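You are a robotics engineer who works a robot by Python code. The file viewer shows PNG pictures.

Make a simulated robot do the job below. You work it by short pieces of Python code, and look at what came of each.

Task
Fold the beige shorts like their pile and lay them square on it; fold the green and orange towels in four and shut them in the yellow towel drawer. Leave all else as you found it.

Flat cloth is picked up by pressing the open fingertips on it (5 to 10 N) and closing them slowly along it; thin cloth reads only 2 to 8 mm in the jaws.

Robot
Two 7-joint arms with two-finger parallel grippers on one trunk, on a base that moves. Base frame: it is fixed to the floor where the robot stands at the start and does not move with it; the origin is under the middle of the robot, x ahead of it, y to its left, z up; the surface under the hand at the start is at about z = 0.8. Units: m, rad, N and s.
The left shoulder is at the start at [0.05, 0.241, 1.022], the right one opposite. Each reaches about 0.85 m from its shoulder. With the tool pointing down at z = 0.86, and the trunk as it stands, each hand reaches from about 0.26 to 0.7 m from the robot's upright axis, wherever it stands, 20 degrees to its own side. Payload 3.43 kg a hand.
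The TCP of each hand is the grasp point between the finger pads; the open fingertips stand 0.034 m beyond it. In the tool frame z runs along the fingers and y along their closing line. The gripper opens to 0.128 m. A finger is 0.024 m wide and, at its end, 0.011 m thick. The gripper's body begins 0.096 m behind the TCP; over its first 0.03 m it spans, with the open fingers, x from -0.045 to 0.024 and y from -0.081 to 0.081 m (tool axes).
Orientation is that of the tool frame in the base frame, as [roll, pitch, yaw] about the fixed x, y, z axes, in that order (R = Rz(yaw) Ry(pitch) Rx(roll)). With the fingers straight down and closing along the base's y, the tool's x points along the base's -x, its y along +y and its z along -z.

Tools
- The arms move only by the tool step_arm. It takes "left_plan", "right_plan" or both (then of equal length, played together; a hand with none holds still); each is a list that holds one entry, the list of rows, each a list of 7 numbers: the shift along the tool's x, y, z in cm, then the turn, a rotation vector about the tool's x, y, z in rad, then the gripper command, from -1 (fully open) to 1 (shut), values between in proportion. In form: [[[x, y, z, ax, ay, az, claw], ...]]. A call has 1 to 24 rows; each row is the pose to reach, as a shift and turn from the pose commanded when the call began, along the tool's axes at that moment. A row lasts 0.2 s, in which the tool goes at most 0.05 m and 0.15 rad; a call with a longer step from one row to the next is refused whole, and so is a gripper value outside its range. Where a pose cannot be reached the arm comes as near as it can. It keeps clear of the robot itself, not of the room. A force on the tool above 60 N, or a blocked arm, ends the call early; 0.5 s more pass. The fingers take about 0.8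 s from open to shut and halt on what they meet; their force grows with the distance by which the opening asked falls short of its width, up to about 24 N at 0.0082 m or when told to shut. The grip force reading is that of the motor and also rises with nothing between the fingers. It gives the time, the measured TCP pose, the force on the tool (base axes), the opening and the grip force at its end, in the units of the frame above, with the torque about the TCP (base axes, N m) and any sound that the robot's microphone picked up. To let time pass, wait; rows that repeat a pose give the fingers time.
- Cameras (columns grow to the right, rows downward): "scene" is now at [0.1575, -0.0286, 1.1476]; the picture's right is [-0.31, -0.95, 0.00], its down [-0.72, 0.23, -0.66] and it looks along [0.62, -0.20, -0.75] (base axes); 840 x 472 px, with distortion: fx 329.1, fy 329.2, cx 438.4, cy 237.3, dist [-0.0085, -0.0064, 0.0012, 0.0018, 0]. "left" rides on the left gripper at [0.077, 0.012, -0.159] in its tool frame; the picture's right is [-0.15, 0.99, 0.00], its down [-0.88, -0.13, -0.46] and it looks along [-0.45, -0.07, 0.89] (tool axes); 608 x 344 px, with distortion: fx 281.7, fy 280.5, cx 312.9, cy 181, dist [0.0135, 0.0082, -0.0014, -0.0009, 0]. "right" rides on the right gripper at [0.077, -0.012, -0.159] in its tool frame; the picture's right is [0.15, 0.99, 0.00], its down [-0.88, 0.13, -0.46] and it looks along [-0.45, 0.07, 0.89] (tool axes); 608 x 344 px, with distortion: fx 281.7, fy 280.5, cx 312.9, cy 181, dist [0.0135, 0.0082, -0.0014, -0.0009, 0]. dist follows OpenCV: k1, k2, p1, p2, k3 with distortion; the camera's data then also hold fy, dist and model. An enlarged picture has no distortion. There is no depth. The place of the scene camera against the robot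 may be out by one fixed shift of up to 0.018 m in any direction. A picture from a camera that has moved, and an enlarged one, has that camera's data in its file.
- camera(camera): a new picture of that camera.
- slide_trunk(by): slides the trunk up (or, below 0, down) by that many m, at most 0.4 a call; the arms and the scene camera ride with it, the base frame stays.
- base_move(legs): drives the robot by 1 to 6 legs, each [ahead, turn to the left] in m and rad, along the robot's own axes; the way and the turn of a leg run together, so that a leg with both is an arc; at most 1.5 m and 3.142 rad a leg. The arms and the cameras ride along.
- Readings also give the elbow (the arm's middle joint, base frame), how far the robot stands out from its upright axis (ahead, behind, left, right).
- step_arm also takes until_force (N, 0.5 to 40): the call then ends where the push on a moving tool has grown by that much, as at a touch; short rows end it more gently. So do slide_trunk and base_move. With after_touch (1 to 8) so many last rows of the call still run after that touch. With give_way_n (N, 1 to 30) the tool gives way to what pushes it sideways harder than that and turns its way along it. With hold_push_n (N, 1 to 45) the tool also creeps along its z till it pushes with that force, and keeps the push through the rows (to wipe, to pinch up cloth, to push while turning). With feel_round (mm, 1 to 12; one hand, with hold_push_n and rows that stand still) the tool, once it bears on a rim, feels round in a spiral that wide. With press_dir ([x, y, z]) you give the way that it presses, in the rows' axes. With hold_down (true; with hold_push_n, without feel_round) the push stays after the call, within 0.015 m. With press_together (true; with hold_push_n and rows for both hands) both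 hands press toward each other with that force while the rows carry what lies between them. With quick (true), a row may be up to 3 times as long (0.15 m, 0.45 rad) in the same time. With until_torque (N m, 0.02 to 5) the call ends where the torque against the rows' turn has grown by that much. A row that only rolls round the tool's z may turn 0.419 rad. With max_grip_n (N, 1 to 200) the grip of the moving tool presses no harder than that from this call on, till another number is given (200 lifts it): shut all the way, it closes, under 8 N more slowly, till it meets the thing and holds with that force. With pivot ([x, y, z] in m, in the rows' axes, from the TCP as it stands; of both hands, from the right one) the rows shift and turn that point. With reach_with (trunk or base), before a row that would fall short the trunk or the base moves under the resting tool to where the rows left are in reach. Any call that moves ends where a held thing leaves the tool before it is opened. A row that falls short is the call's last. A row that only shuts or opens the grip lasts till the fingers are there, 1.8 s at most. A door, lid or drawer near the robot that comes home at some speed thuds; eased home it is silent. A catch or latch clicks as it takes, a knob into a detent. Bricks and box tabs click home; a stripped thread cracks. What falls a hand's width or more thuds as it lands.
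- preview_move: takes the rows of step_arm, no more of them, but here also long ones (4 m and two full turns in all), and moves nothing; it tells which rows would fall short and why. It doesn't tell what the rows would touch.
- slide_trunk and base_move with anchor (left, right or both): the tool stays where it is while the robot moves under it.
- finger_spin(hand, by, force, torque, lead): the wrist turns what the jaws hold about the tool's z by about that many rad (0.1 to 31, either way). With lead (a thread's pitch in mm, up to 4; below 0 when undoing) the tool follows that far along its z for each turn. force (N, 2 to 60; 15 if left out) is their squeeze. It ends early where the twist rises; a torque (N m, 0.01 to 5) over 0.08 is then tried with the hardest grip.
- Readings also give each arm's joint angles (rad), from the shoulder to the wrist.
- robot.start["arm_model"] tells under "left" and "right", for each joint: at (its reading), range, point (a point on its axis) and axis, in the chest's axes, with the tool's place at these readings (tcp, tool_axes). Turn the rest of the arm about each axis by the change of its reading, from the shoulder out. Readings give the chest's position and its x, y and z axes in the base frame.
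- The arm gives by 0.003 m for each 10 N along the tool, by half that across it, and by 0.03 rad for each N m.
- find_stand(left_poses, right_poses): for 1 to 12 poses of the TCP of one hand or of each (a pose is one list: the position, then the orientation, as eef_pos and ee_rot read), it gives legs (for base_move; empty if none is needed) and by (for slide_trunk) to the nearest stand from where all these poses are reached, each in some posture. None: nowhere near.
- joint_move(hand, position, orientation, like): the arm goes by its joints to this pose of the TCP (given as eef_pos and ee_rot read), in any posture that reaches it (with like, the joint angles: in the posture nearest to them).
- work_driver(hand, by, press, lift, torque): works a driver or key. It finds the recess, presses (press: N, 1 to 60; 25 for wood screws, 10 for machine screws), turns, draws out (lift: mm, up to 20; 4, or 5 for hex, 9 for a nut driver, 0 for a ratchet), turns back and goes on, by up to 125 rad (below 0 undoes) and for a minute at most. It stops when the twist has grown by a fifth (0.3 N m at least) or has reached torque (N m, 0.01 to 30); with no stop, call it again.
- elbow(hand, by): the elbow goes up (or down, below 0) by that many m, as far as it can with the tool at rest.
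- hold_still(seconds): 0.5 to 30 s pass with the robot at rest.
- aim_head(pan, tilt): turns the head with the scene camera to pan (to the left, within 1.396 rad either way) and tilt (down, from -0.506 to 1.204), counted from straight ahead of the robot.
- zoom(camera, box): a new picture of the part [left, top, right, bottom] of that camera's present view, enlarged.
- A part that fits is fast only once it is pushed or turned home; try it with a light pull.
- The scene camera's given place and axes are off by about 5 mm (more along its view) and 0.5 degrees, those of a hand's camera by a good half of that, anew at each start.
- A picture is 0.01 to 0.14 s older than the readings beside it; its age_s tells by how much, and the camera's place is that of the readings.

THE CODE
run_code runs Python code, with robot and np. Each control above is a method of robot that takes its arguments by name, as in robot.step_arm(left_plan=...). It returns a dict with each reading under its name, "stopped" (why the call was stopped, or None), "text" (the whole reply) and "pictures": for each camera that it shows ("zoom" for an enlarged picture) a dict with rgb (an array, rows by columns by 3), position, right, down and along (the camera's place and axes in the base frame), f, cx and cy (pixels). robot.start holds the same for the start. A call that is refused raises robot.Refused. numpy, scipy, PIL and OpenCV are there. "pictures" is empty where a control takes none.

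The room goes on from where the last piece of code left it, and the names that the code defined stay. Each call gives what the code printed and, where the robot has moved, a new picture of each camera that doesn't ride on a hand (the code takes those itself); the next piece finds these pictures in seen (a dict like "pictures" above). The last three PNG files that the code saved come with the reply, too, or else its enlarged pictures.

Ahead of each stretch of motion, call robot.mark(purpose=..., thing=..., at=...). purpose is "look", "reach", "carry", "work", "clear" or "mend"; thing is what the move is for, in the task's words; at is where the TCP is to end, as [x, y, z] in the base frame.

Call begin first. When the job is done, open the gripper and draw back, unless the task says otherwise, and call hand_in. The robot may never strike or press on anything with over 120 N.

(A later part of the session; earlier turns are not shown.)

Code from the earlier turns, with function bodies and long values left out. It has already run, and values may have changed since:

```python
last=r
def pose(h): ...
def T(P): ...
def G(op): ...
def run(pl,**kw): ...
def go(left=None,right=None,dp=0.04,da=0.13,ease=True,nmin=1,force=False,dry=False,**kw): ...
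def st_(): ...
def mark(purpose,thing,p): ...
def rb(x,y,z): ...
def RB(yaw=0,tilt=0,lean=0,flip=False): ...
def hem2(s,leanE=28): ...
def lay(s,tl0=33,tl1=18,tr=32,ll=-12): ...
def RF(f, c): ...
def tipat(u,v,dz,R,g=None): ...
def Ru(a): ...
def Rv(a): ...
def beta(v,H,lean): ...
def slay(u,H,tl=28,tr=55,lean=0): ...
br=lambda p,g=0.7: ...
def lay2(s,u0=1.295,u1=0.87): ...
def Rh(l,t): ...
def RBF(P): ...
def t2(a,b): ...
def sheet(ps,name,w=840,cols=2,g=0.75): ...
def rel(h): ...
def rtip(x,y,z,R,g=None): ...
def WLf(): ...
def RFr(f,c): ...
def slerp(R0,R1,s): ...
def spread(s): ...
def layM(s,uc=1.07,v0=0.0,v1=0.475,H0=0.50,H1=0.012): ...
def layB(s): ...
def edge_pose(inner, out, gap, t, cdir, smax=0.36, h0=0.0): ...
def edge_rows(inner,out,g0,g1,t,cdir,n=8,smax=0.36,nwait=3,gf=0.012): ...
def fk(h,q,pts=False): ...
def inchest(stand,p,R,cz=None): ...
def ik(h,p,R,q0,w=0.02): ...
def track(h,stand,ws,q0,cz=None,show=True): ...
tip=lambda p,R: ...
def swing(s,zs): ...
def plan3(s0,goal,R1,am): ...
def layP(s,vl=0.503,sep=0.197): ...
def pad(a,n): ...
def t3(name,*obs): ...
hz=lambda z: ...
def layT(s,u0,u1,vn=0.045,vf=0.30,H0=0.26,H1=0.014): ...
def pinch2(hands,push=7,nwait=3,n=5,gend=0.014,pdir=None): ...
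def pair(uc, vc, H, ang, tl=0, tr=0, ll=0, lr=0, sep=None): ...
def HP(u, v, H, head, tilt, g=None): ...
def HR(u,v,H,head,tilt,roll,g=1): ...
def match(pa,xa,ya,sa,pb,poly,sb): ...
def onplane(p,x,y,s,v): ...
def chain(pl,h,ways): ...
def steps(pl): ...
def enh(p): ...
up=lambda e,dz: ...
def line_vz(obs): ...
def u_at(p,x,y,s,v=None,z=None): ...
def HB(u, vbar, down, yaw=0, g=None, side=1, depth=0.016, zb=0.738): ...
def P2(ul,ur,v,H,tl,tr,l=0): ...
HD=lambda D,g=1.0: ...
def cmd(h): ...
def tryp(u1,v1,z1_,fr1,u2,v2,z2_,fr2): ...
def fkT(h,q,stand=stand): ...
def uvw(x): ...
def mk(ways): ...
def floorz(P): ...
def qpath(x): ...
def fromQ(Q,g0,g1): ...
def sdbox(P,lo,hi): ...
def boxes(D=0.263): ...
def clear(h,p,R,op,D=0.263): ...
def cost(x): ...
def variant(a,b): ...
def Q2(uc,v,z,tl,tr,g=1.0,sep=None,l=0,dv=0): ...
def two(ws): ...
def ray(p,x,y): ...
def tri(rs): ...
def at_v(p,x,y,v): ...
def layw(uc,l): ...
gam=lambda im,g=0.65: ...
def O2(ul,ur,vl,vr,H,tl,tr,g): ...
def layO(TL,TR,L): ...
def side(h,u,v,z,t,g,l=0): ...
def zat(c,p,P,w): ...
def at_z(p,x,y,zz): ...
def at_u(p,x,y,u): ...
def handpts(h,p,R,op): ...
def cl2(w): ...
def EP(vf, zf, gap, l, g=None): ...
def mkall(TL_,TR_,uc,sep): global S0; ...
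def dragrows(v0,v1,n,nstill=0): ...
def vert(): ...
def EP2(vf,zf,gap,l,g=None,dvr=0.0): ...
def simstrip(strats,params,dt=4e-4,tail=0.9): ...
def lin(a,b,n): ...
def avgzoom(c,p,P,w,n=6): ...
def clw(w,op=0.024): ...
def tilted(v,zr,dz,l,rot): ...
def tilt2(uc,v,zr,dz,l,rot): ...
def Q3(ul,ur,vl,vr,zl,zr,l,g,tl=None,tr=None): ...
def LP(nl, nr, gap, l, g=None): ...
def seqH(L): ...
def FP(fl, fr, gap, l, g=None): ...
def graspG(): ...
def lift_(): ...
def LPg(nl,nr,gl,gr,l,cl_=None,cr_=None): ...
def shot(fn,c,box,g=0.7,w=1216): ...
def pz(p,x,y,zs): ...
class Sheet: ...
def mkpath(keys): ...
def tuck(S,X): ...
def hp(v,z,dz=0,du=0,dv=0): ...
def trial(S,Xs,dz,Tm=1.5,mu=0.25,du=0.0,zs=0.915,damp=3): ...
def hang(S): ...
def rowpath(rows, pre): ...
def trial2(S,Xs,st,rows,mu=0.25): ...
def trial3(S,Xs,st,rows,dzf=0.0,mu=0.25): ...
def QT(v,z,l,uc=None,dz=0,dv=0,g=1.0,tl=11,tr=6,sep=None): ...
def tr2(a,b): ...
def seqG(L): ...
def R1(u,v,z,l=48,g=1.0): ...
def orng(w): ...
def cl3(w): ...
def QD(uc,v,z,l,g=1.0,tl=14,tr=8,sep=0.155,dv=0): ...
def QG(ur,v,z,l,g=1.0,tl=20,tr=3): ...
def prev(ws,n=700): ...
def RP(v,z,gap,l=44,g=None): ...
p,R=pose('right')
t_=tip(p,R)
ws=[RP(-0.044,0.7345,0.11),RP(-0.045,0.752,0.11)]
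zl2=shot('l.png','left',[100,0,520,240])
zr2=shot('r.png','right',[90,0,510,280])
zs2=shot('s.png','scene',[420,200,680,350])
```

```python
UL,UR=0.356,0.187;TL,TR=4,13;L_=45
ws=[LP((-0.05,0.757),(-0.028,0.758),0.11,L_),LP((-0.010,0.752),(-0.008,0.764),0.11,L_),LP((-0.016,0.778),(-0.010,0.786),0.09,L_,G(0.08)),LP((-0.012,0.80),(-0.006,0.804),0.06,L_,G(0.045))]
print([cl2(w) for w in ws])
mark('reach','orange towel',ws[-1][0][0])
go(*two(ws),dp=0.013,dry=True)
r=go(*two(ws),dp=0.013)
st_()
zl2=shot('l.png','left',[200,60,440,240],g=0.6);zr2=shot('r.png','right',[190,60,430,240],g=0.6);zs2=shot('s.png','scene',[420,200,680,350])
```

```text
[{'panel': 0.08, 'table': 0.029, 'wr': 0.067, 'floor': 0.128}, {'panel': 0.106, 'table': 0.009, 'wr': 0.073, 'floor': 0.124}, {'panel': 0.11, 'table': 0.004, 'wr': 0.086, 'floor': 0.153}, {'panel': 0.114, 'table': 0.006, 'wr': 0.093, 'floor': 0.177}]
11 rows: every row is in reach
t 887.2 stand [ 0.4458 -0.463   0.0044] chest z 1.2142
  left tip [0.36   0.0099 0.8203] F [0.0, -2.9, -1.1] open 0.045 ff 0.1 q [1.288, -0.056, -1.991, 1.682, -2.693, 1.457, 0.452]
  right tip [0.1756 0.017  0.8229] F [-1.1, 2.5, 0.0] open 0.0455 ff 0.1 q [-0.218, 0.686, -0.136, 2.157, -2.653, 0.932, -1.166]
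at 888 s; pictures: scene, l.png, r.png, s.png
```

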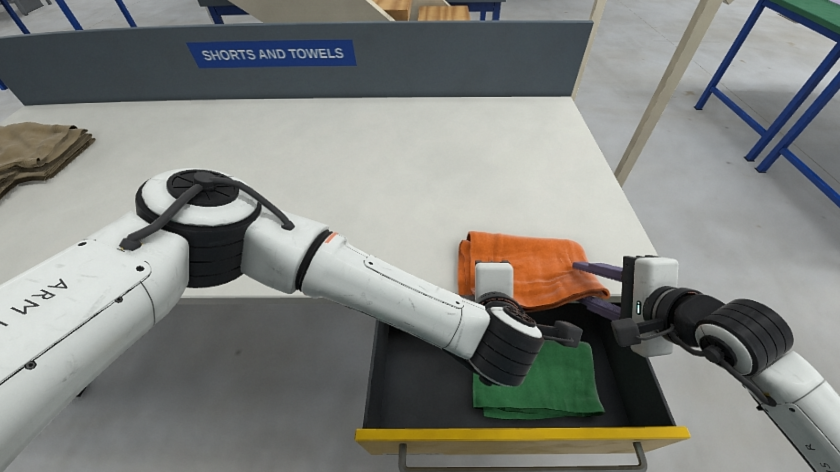

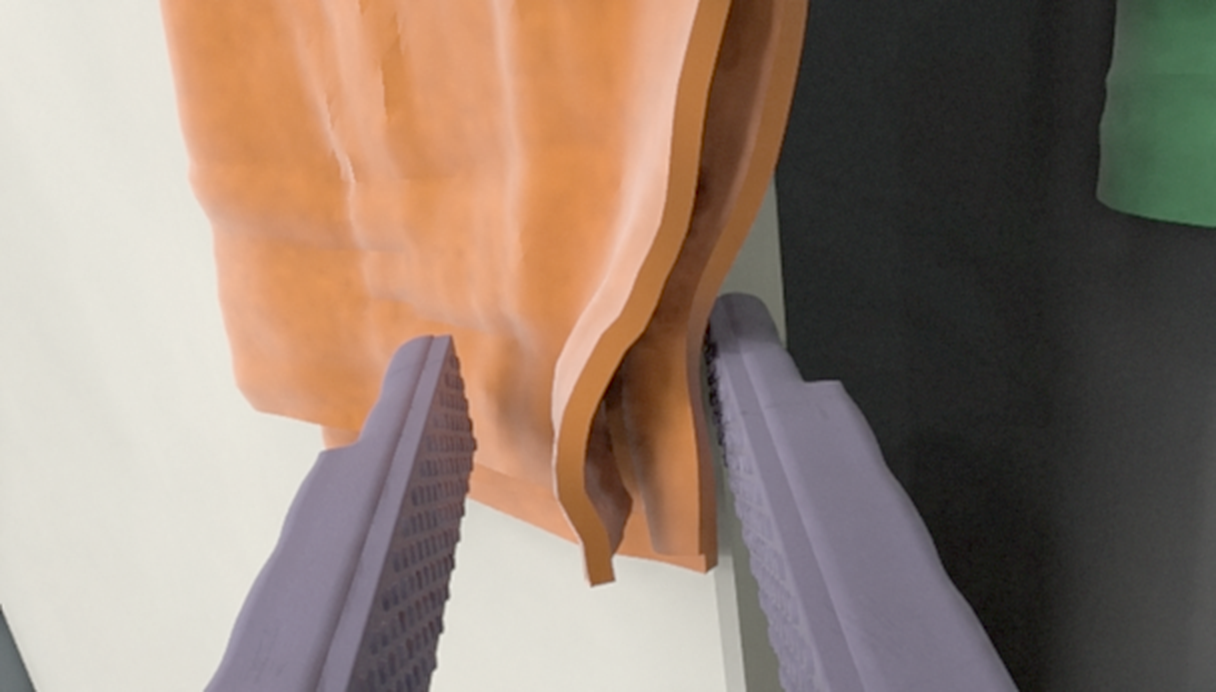

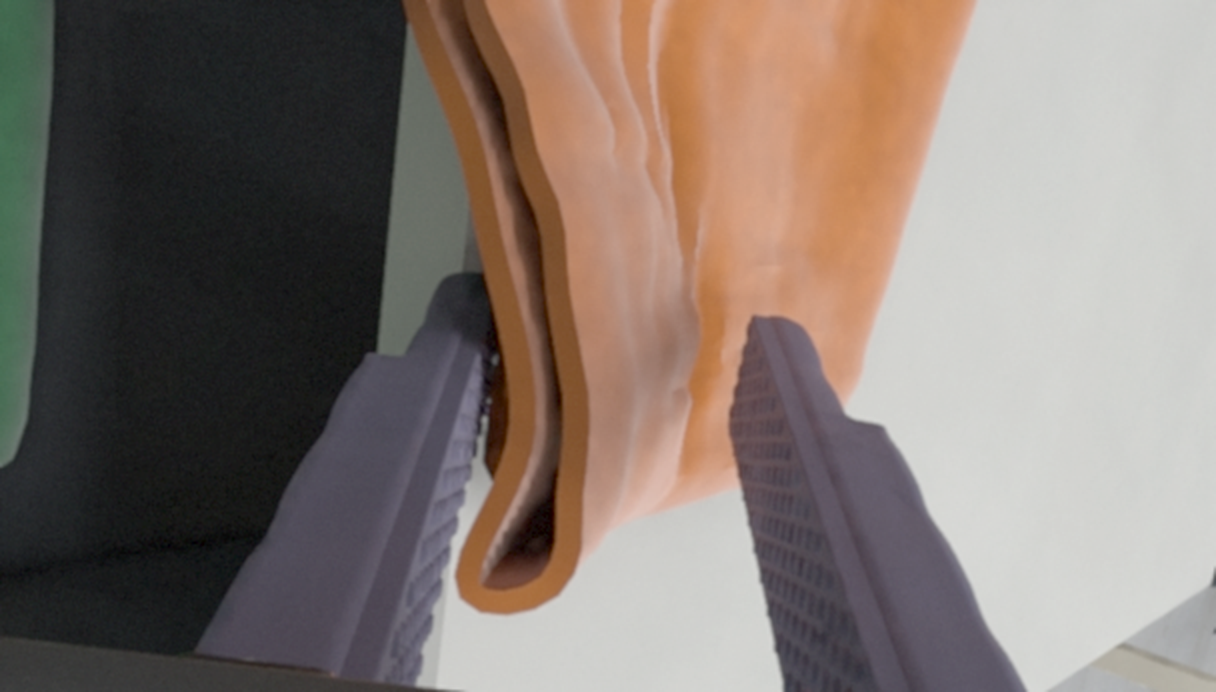

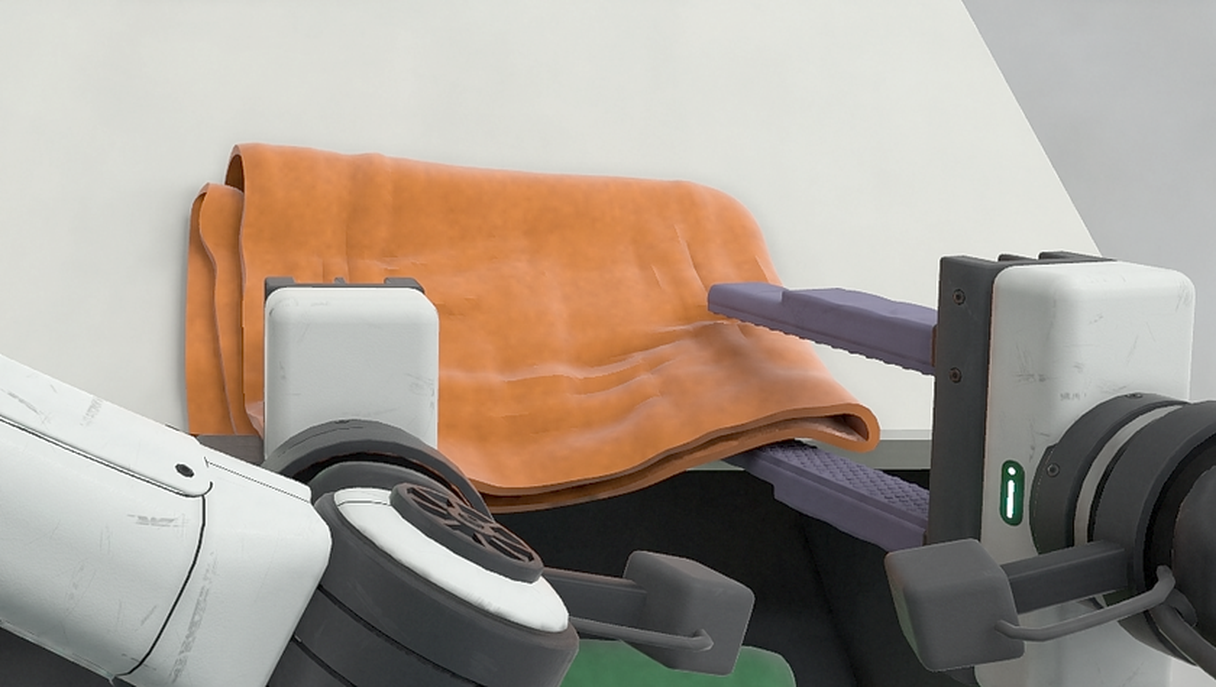

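```python
ws=[LP((-0.015,0.805),(-0.006,0.808),0.046,L_,G(0.03)),LP((-0.016,0.809),(-0.006,0.810),0.038,L_,G(0.012)),LP((-0.015,0.812),(-0.006,0.812),0.024,L_,1.0),LP((-0.014,0.815),(-0.006,0.815),0.012,L_,1.0),LP((-0.014,0.817),(-0.006,0.817),0.005,L_,1.0)]
pl={'left':[w[0] for w in ws]+[ws[-1][0]]*2,'right':[w[1] for w in ws]+[ws[-1][1]]*2}
r=run(pl)
st_()
zl2=shot('l.png','left',[200,60,440,240],g=0.6);zr2=shot('r.png','right',[190,60,430,240],g=0.6);zs2=shot('s.png','scene',[420,200,680,350])
```

```text
t 889.2 stand [ 0.4458 -0.463   0.0044] chest z 1.2136
  left tip [ 0.36   -0.0115  0.8178] F [0.5, -3.9, 0.3] open 0.0058 ff 23.8 q [1.272, -0.068, -2.004, 1.73, -2.707, 1.511, 0.489]
  right tip [ 0.1754 -0.0021  0.8159] F [-0.9, 2.1, 1.1] open 0.0103 ff 23.9 q [-0.304, 0.679, -0.105, 2.196, -2.676, 0.906, -1.171]
at 889 s; pictures: scene, l.png, r.png, s.png
```

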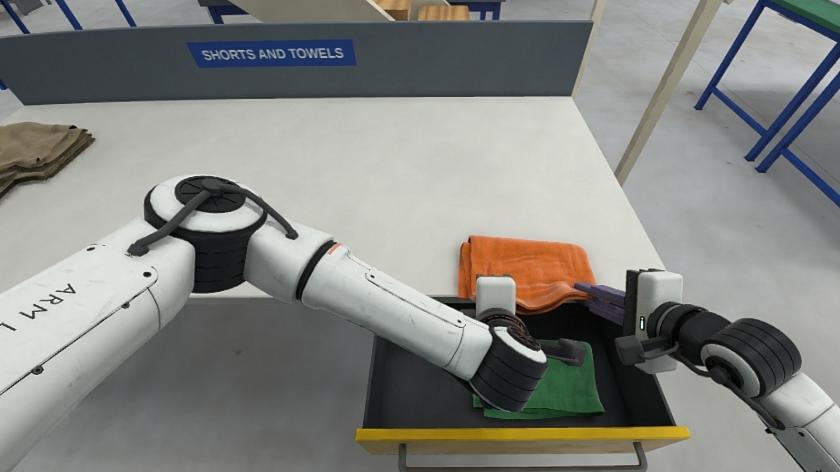

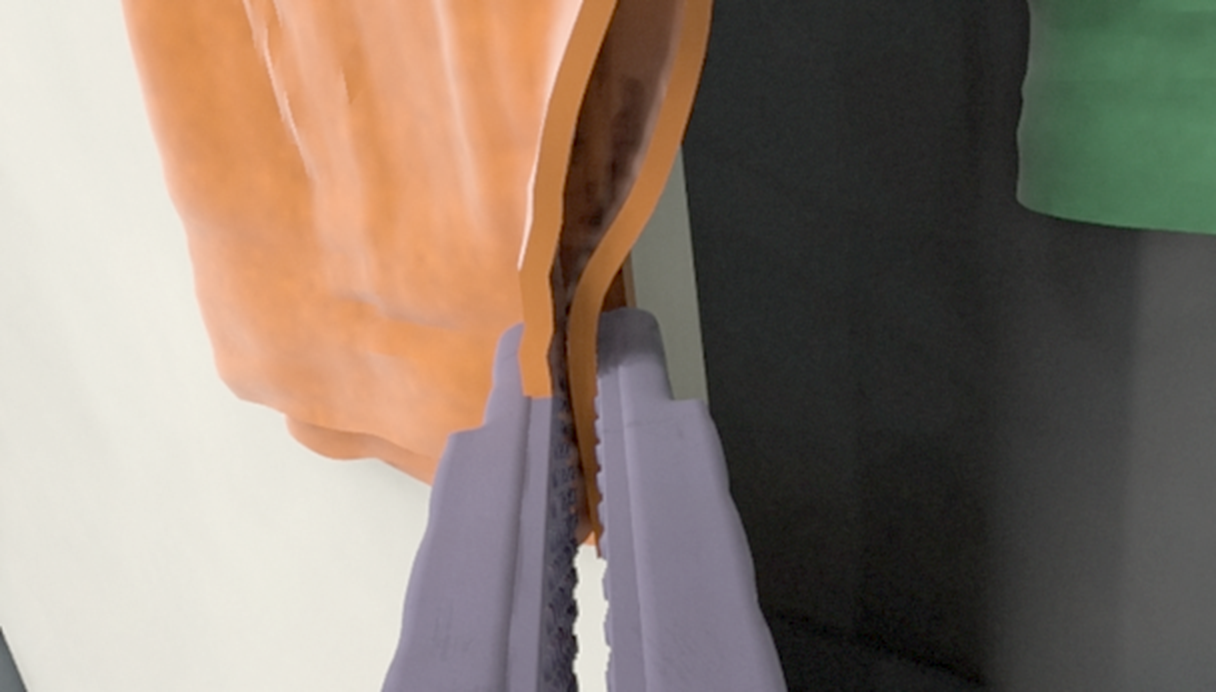

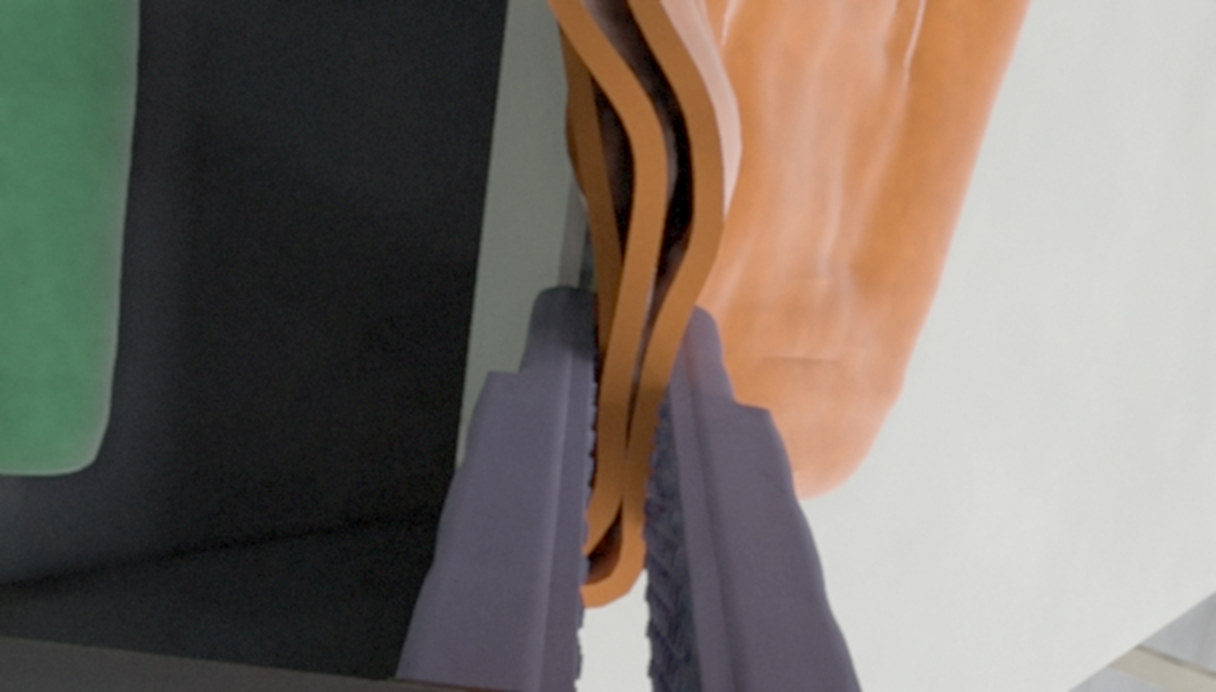

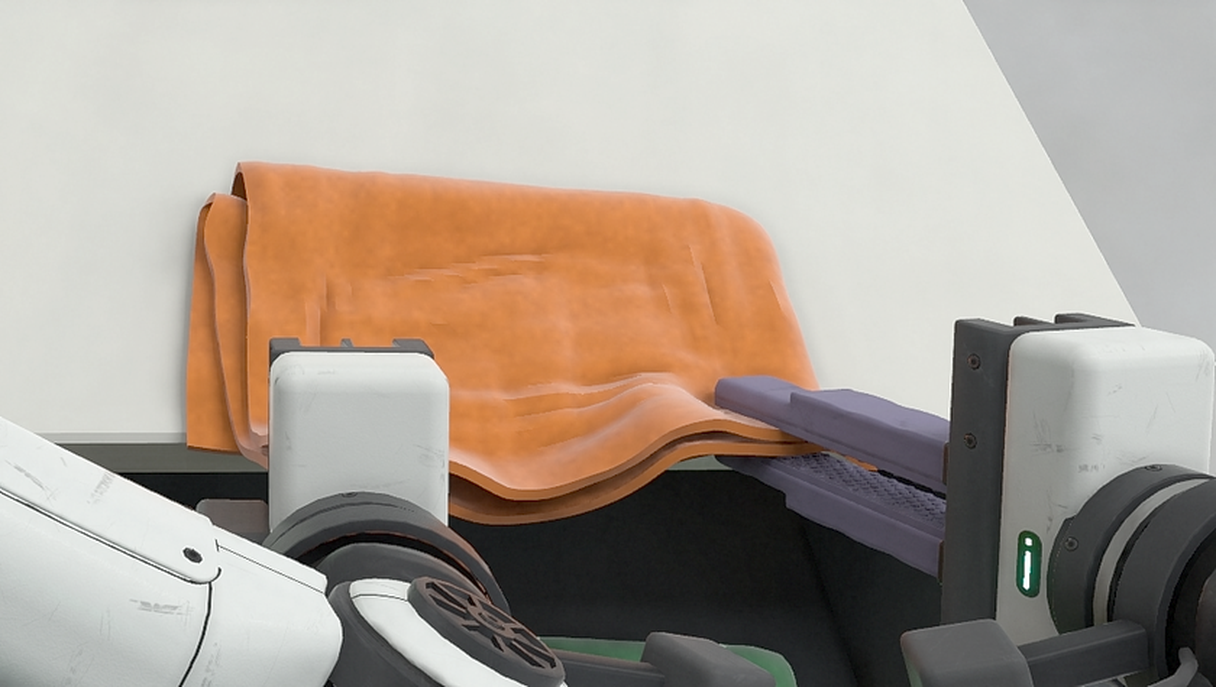

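```python
def RP(v,z,gap,l=45,g=None): return LP((-0.014,0.817),(v,z),gap,l,g)[1]
ws=[RP(-0.006,0.817,0.011,g=G(0.034)),RP(-0.008,0.815,0.02,g=G(0.034)),RP(-0.012,0.811,0.032,g=G(0.034)),RP(-0.017,0.807,0.034),RP(-0.022,0.804,0.034),RP(-0.023,0.803,0.034)]
mark('mend','orange towel',ws[-1][0])
r=run({'right':ws})
st_()
zr2=shot('r.png','right',[190,60,430,240],g=0.6);zs2=shot('s.png','scene',[520,250,640,320],g=0.6)
```

```text
t 890.6 stand [ 0.4458 -0.463   0.0044] chest z 1.2136
  left tip [ 0.36   -0.0114  0.8179] F [0.5, -3.9, 0.3] open 0.0058 ff 24.4 q [1.272, -0.068, -2.004, 1.73, -2.707, 1.511, 0.489]
  right tip [ 0.1753 -0.0087  0.8123] F [-0.9, 1.9, 1.3] open 0.0342 ff 0.0 q [-0.333, 0.679, -0.099, 2.203, -2.684, 0.887, -1.169]
at 891 s; pictures: scene, r.png, s.png
```

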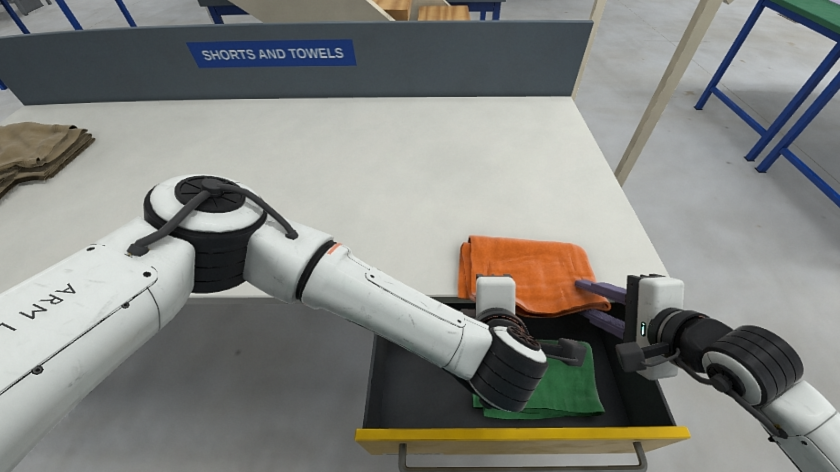

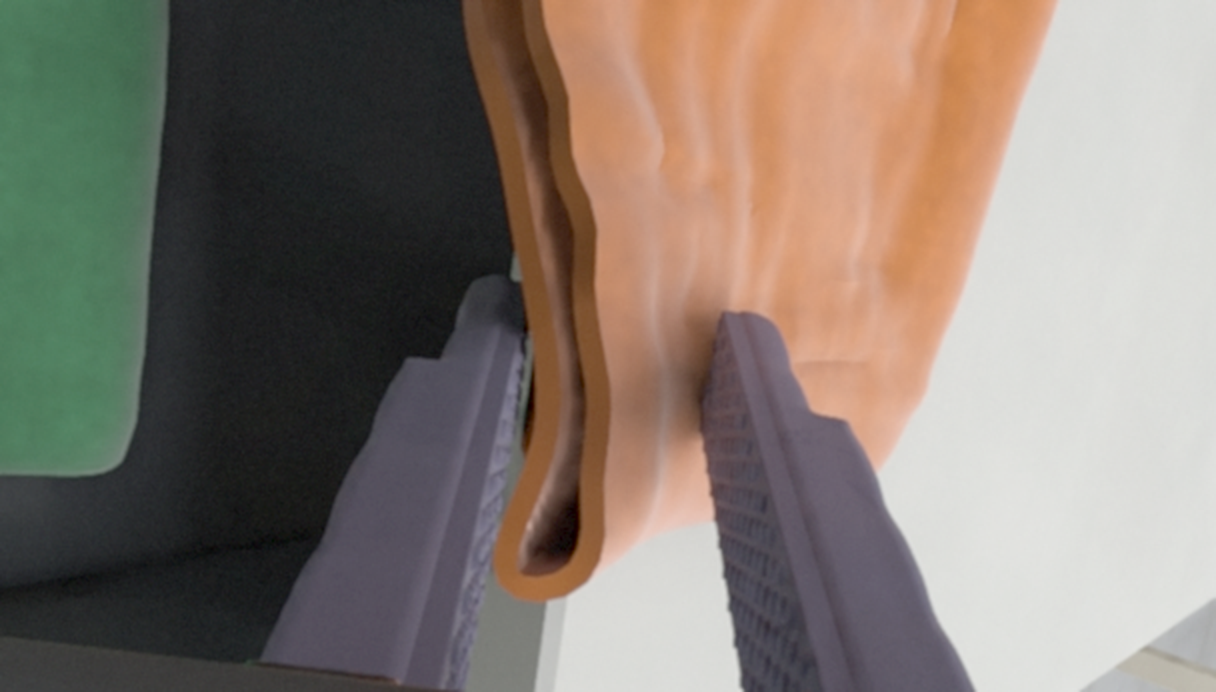

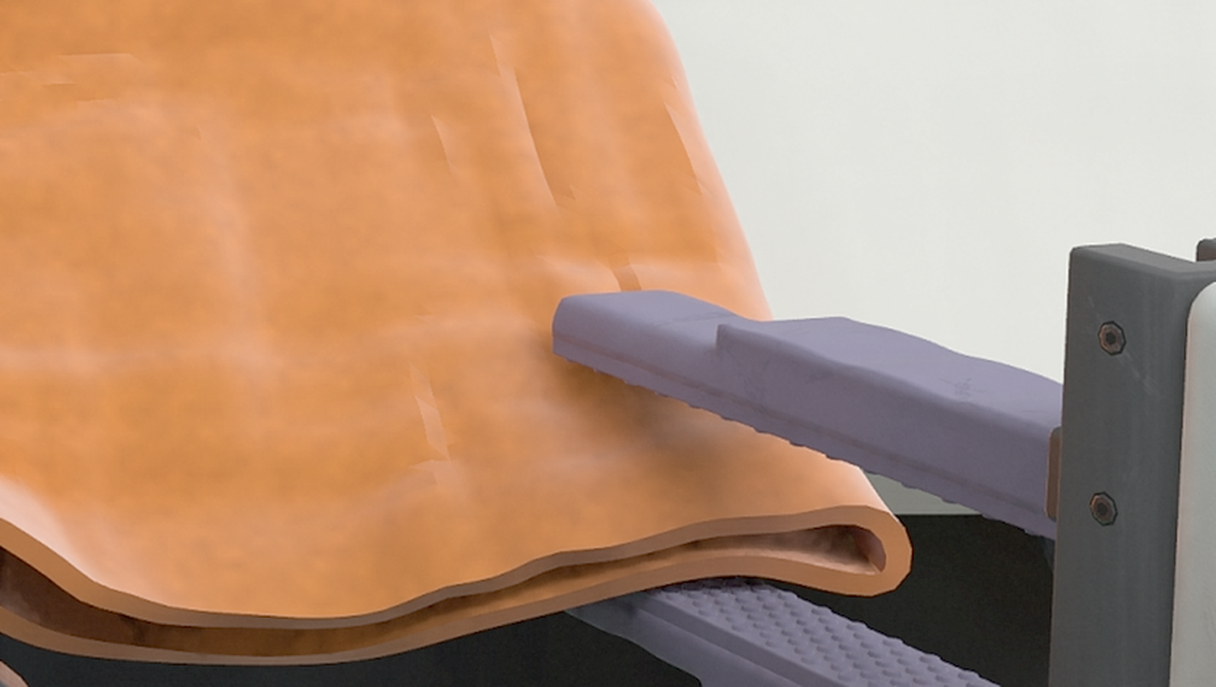

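```python
ws=[RP(-0.024,0.811,0.034),RP(-0.023,0.82,0.034),RP(-0.019,0.828,0.033,g=G(0.012)),RP(-0.017,0.831,0.026,g=1.0),RP(-0.016,0.833,0.012,g=1.0),RP(-0.016,0.834,0.005,g=1.0)]
r=run({'right':ws+[ws[-1]]*2})
st_()
zr2=shot('r.png','right',[190,60,430,240],g=0.6);zs2=shot('s.png','scene',[420,200,680,350])
```

```text
t 892.7 stand [ 0.4458 -0.463   0.0044] chest z 1.2136
  left tip [ 0.36   -0.0114  0.8179] F [0.5, -3.9, 0.3] open 0.0058 ff 23.6 q [1.272, -0.068, -2.004, 1.73, -2.707, 1.511, 0.489]
  right tip [ 0.1753 -0.0124  0.833 ] F [-0.9, 1.6, 0.6] open 0.009 ff 23.5 q [-0.344, 0.702, -0.068, 2.265, -2.669, 0.932, -1.147]
at 893 s; pictures: scene, r.png, s.png
```

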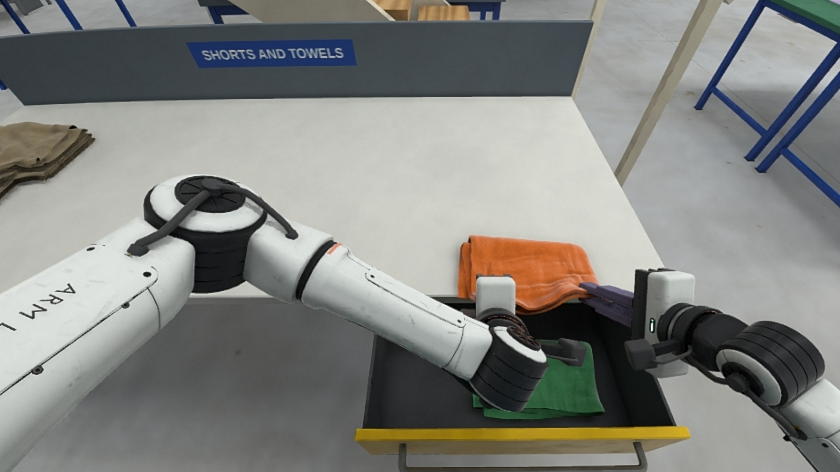

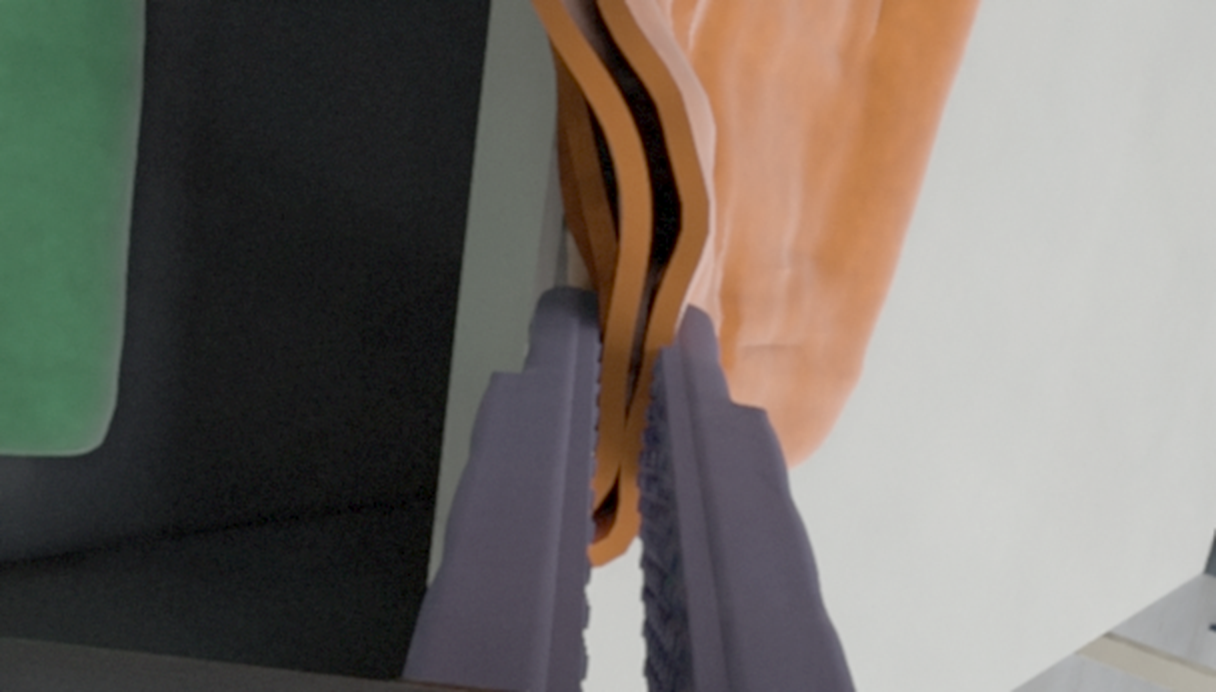

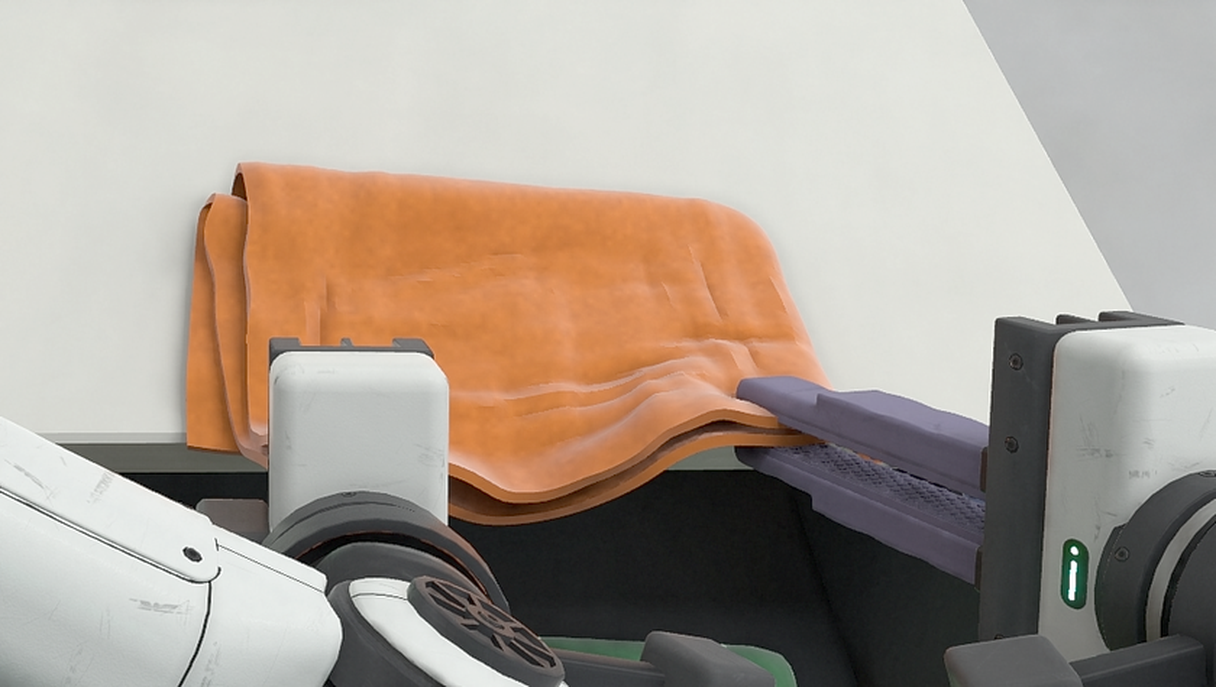

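```python
def both(nl,nr,gr,g): return LP(nl,nr,0.006,45,1.0)[0],LP(nl,nr,gr,45,g)[1]
ws=[both((-0.014,0.819),(-0.016,0.834),0.009,G(0.03)),both((-0.013,0.825),(-0.018,0.834),0.016,G(0.03)),both((-0.012,0.833),(-0.021,0.838),0.028,G(0.03)),both((-0.010,0.842),(-0.023,0.845),0.03,G(0.03)),both((-0.008,0.85),(-0.023,0.852),0.03,G(0.03))]
mark('mend','orange towel',ws[-1][1][0])
r=run({'left':[w[0] for w in ws],'right':[w[1] for w in ws]})
st_()
zr2=shot('r.png','right',[190,60,430,240],g=0.6);zl2=shot('l.png','left',[200,60,440,240],g=0.6);zs2=shot('s.png','scene',[420,200,680,350])
```

```text
t 894.2 stand [ 0.4458 -0.463   0.0044] chest z 1.2136
  left tip [ 0.3599 -0.0047  0.8511] F [-0.8, -3.7, -1.8] open 0.0058 ff 23.7 q [1.332, -0.049, -1.944, 1.782, -2.648, 1.541, 0.452]
  right tip [ 0.1755 -0.0109  0.8597] F [-1.4, 1.7, 0.1] open 0.0301 ff 0.0 q [-0.312, 0.731, -0.04, 2.325, -2.628, 1.012, -1.117]
at 895 s; pictures: scene, r.png, l.png, s.png
```

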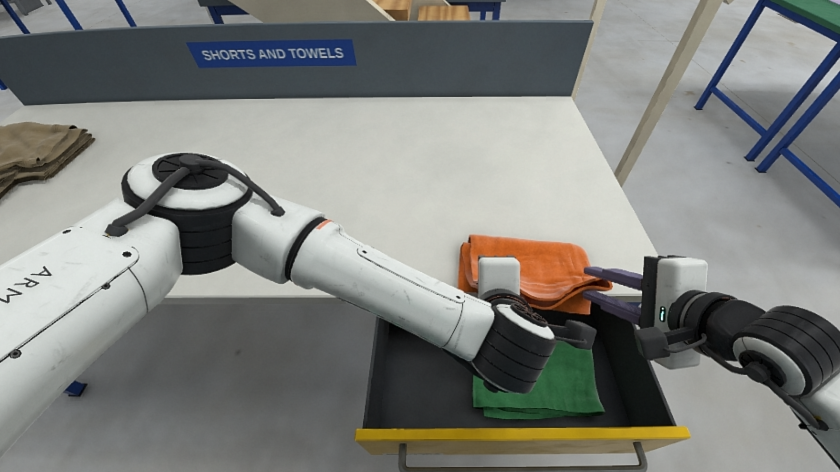

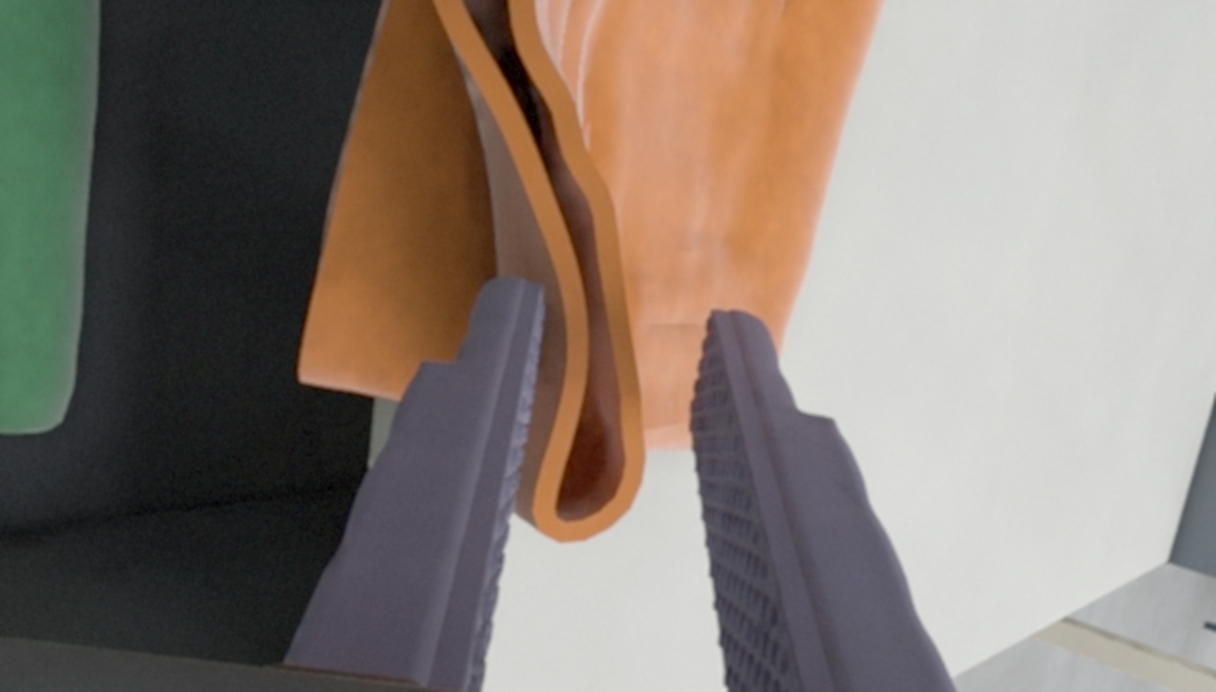

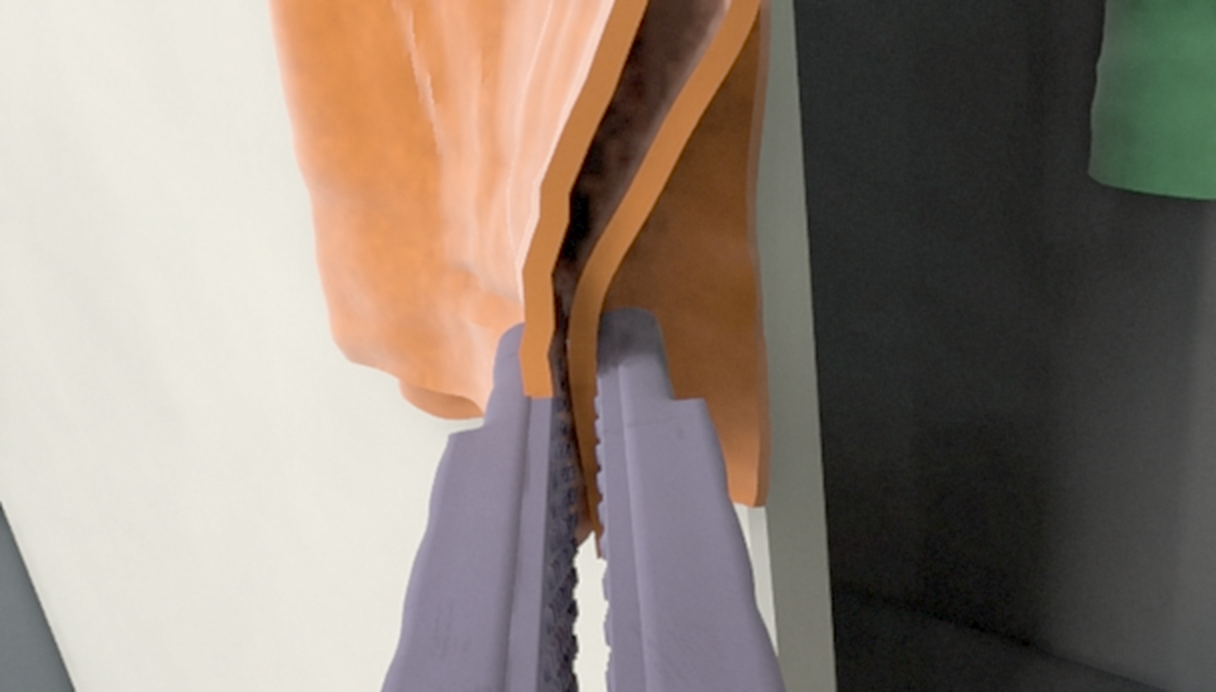

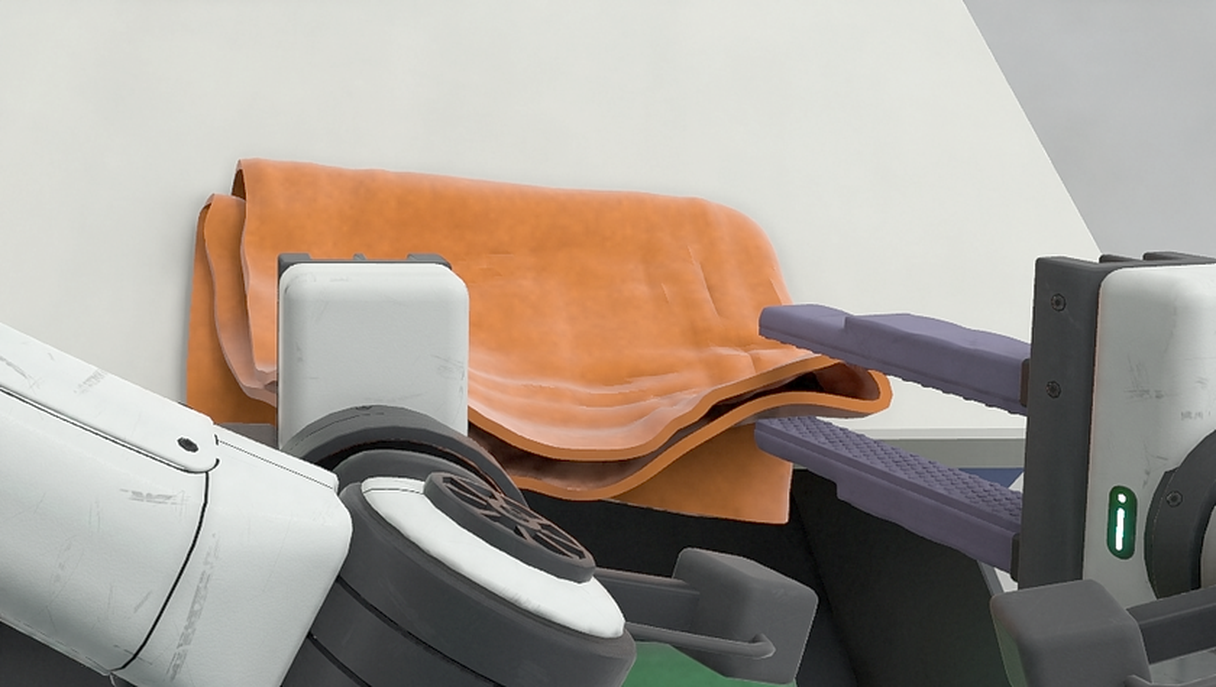

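```python
sp=tr2((zs2,890,395),(zr2,572,541));print('spine',sp,'tip',T(tip(*pose('right'))))
print('low right',tr2((zs2,787,523),(zr2,299,382)))
ws=[RP(-0.017,0.851,0.03),RP(-0.011,0.85,0.03,g=G(0.012)),RP(-0.008,0.851,0.026,g=1.0),RP(-0.006,0.853,0.014,g=1.0),RP(-0.005,0.854,0.005,g=1.0)]
r=run({'right':ws+[ws[-1]]*2})
st_()
zr2=shot('r.png','right',[190,60,430,240],g=0.6);zs2=shot('s.png','scene',[420,200,680,350])
```

```text
spine (array([ 0.1502, -0.014 ,  0.8555]), 0.0036) tip [ 0.1872 -0.0128  0.8616]
low right (array([ 0.158 , -0.0159,  0.7583]), 0.0016)
t 896.2 stand [ 0.4458 -0.463   0.0044] chest z 1.2136
  left tip [ 0.3597 -0.005   0.8511] F [-0.8, -3.7, -1.7] open 0.0058 ff 23.9 q [1.332, -0.051, -1.944, 1.782, -2.648, 1.543, 0.452]
  right tip [ 0.1757 -0.0014  0.8535] F [-0.6, 1.6, 1.6] open 0.0022 ff 24.2 q [-0.276, 0.723, -0.068, 2.283, -2.632, 1.0, -1.126]
at 896 s; pictures: scene, r.png, s.png
```

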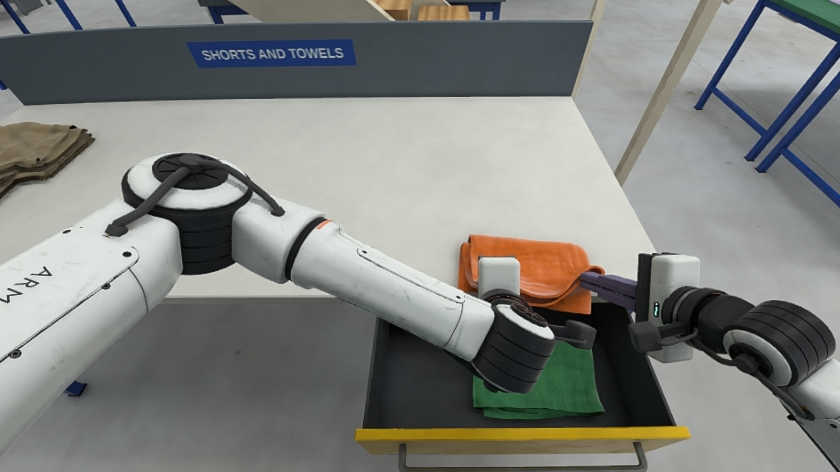

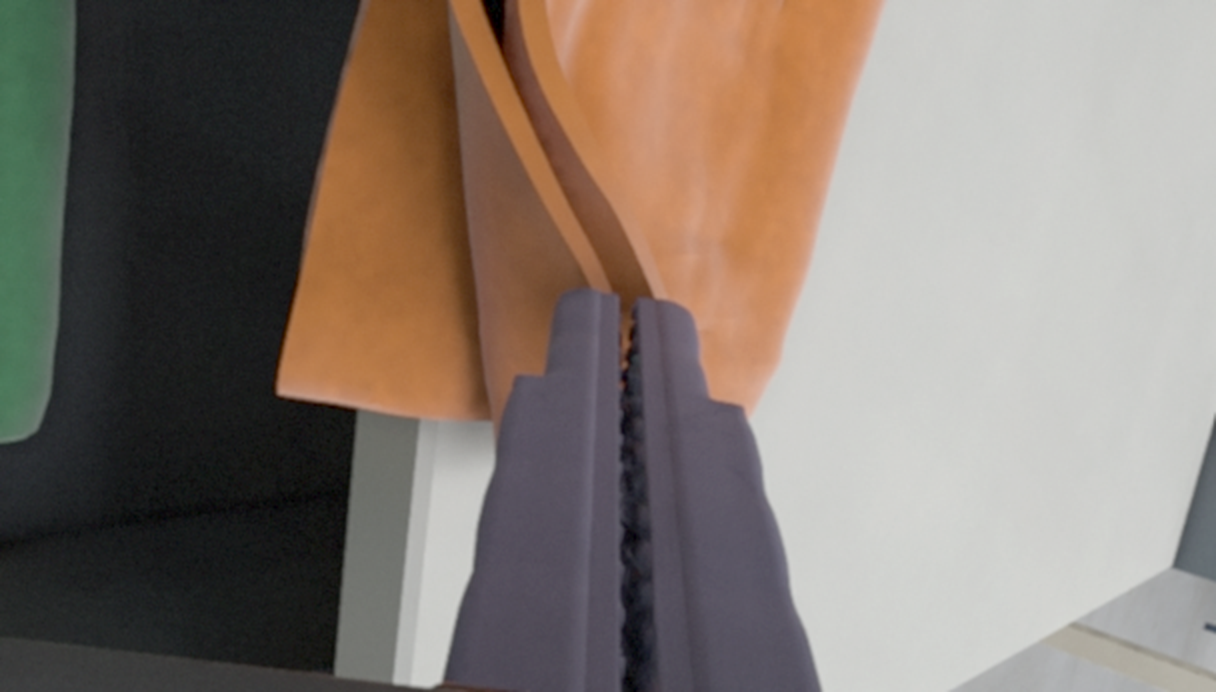

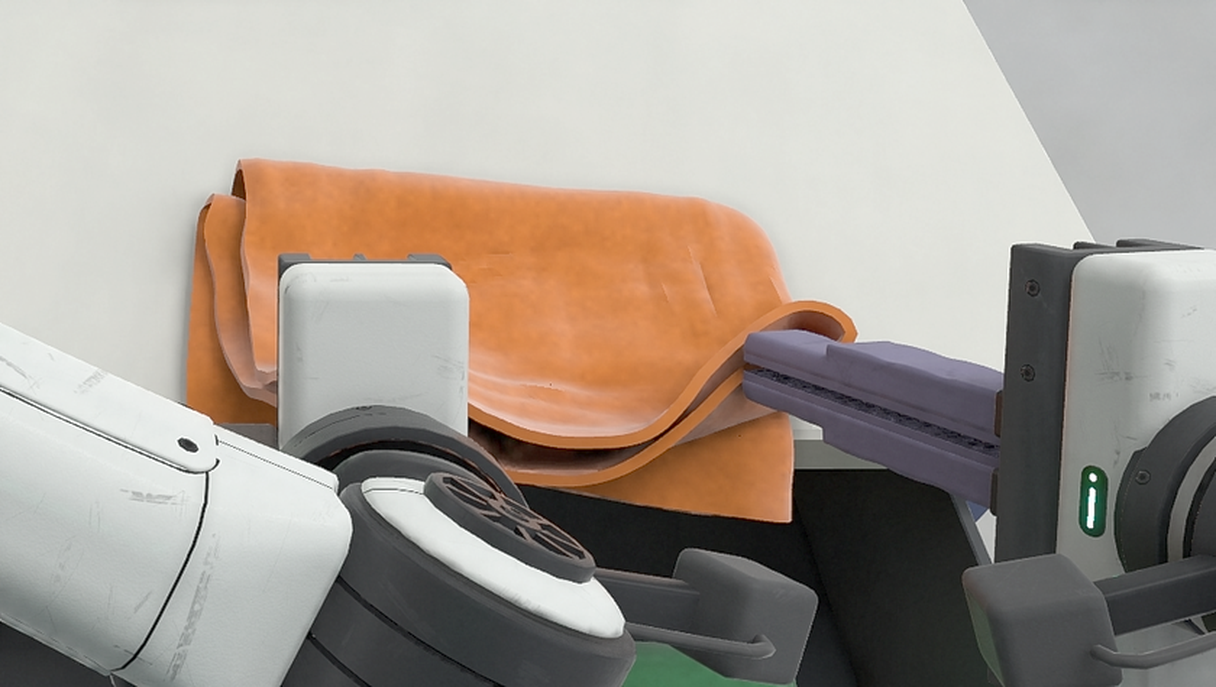

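```python
ws=[RP(-0.008,0.851,0.005,g=G(0.055)),RP(-0.010,0.846,0.015,g=G(0.055)),RP(-0.011,0.838,0.04,g=G(0.055)),RP(-0.010,0.83,0.055),RP(-0.008,0.825,0.055)]
mark('mend','orange towel',ws[-1][0])
r=run({'right':ws})
st_()
zr2=shot('r.png','right',[190,60,430,240],g=0.6);zs2=shot('s.png','scene',[520,230,640,320],g=0.6)
```

```text
t 897.6 stand [ 0.4458 -0.463   0.0044] chest z 1.2136
  left tip [ 0.3596 -0.0051  0.8512] F [-0.9, -3.8, -1.8] open 0.0058 ff 24.4 q [1.332, -0.051, -1.944, 1.782, -2.648, 1.541, 0.452]
  right tip [0.1758 0.0135 0.8424] F [-1.1, 2.6, 2.9] open 0.0554 ff 0.1 q [-0.222, 0.707, -0.108, 2.215, -2.634, 0.979, -1.145]
at 898 s; pictures: scene, r.png, s.png
```

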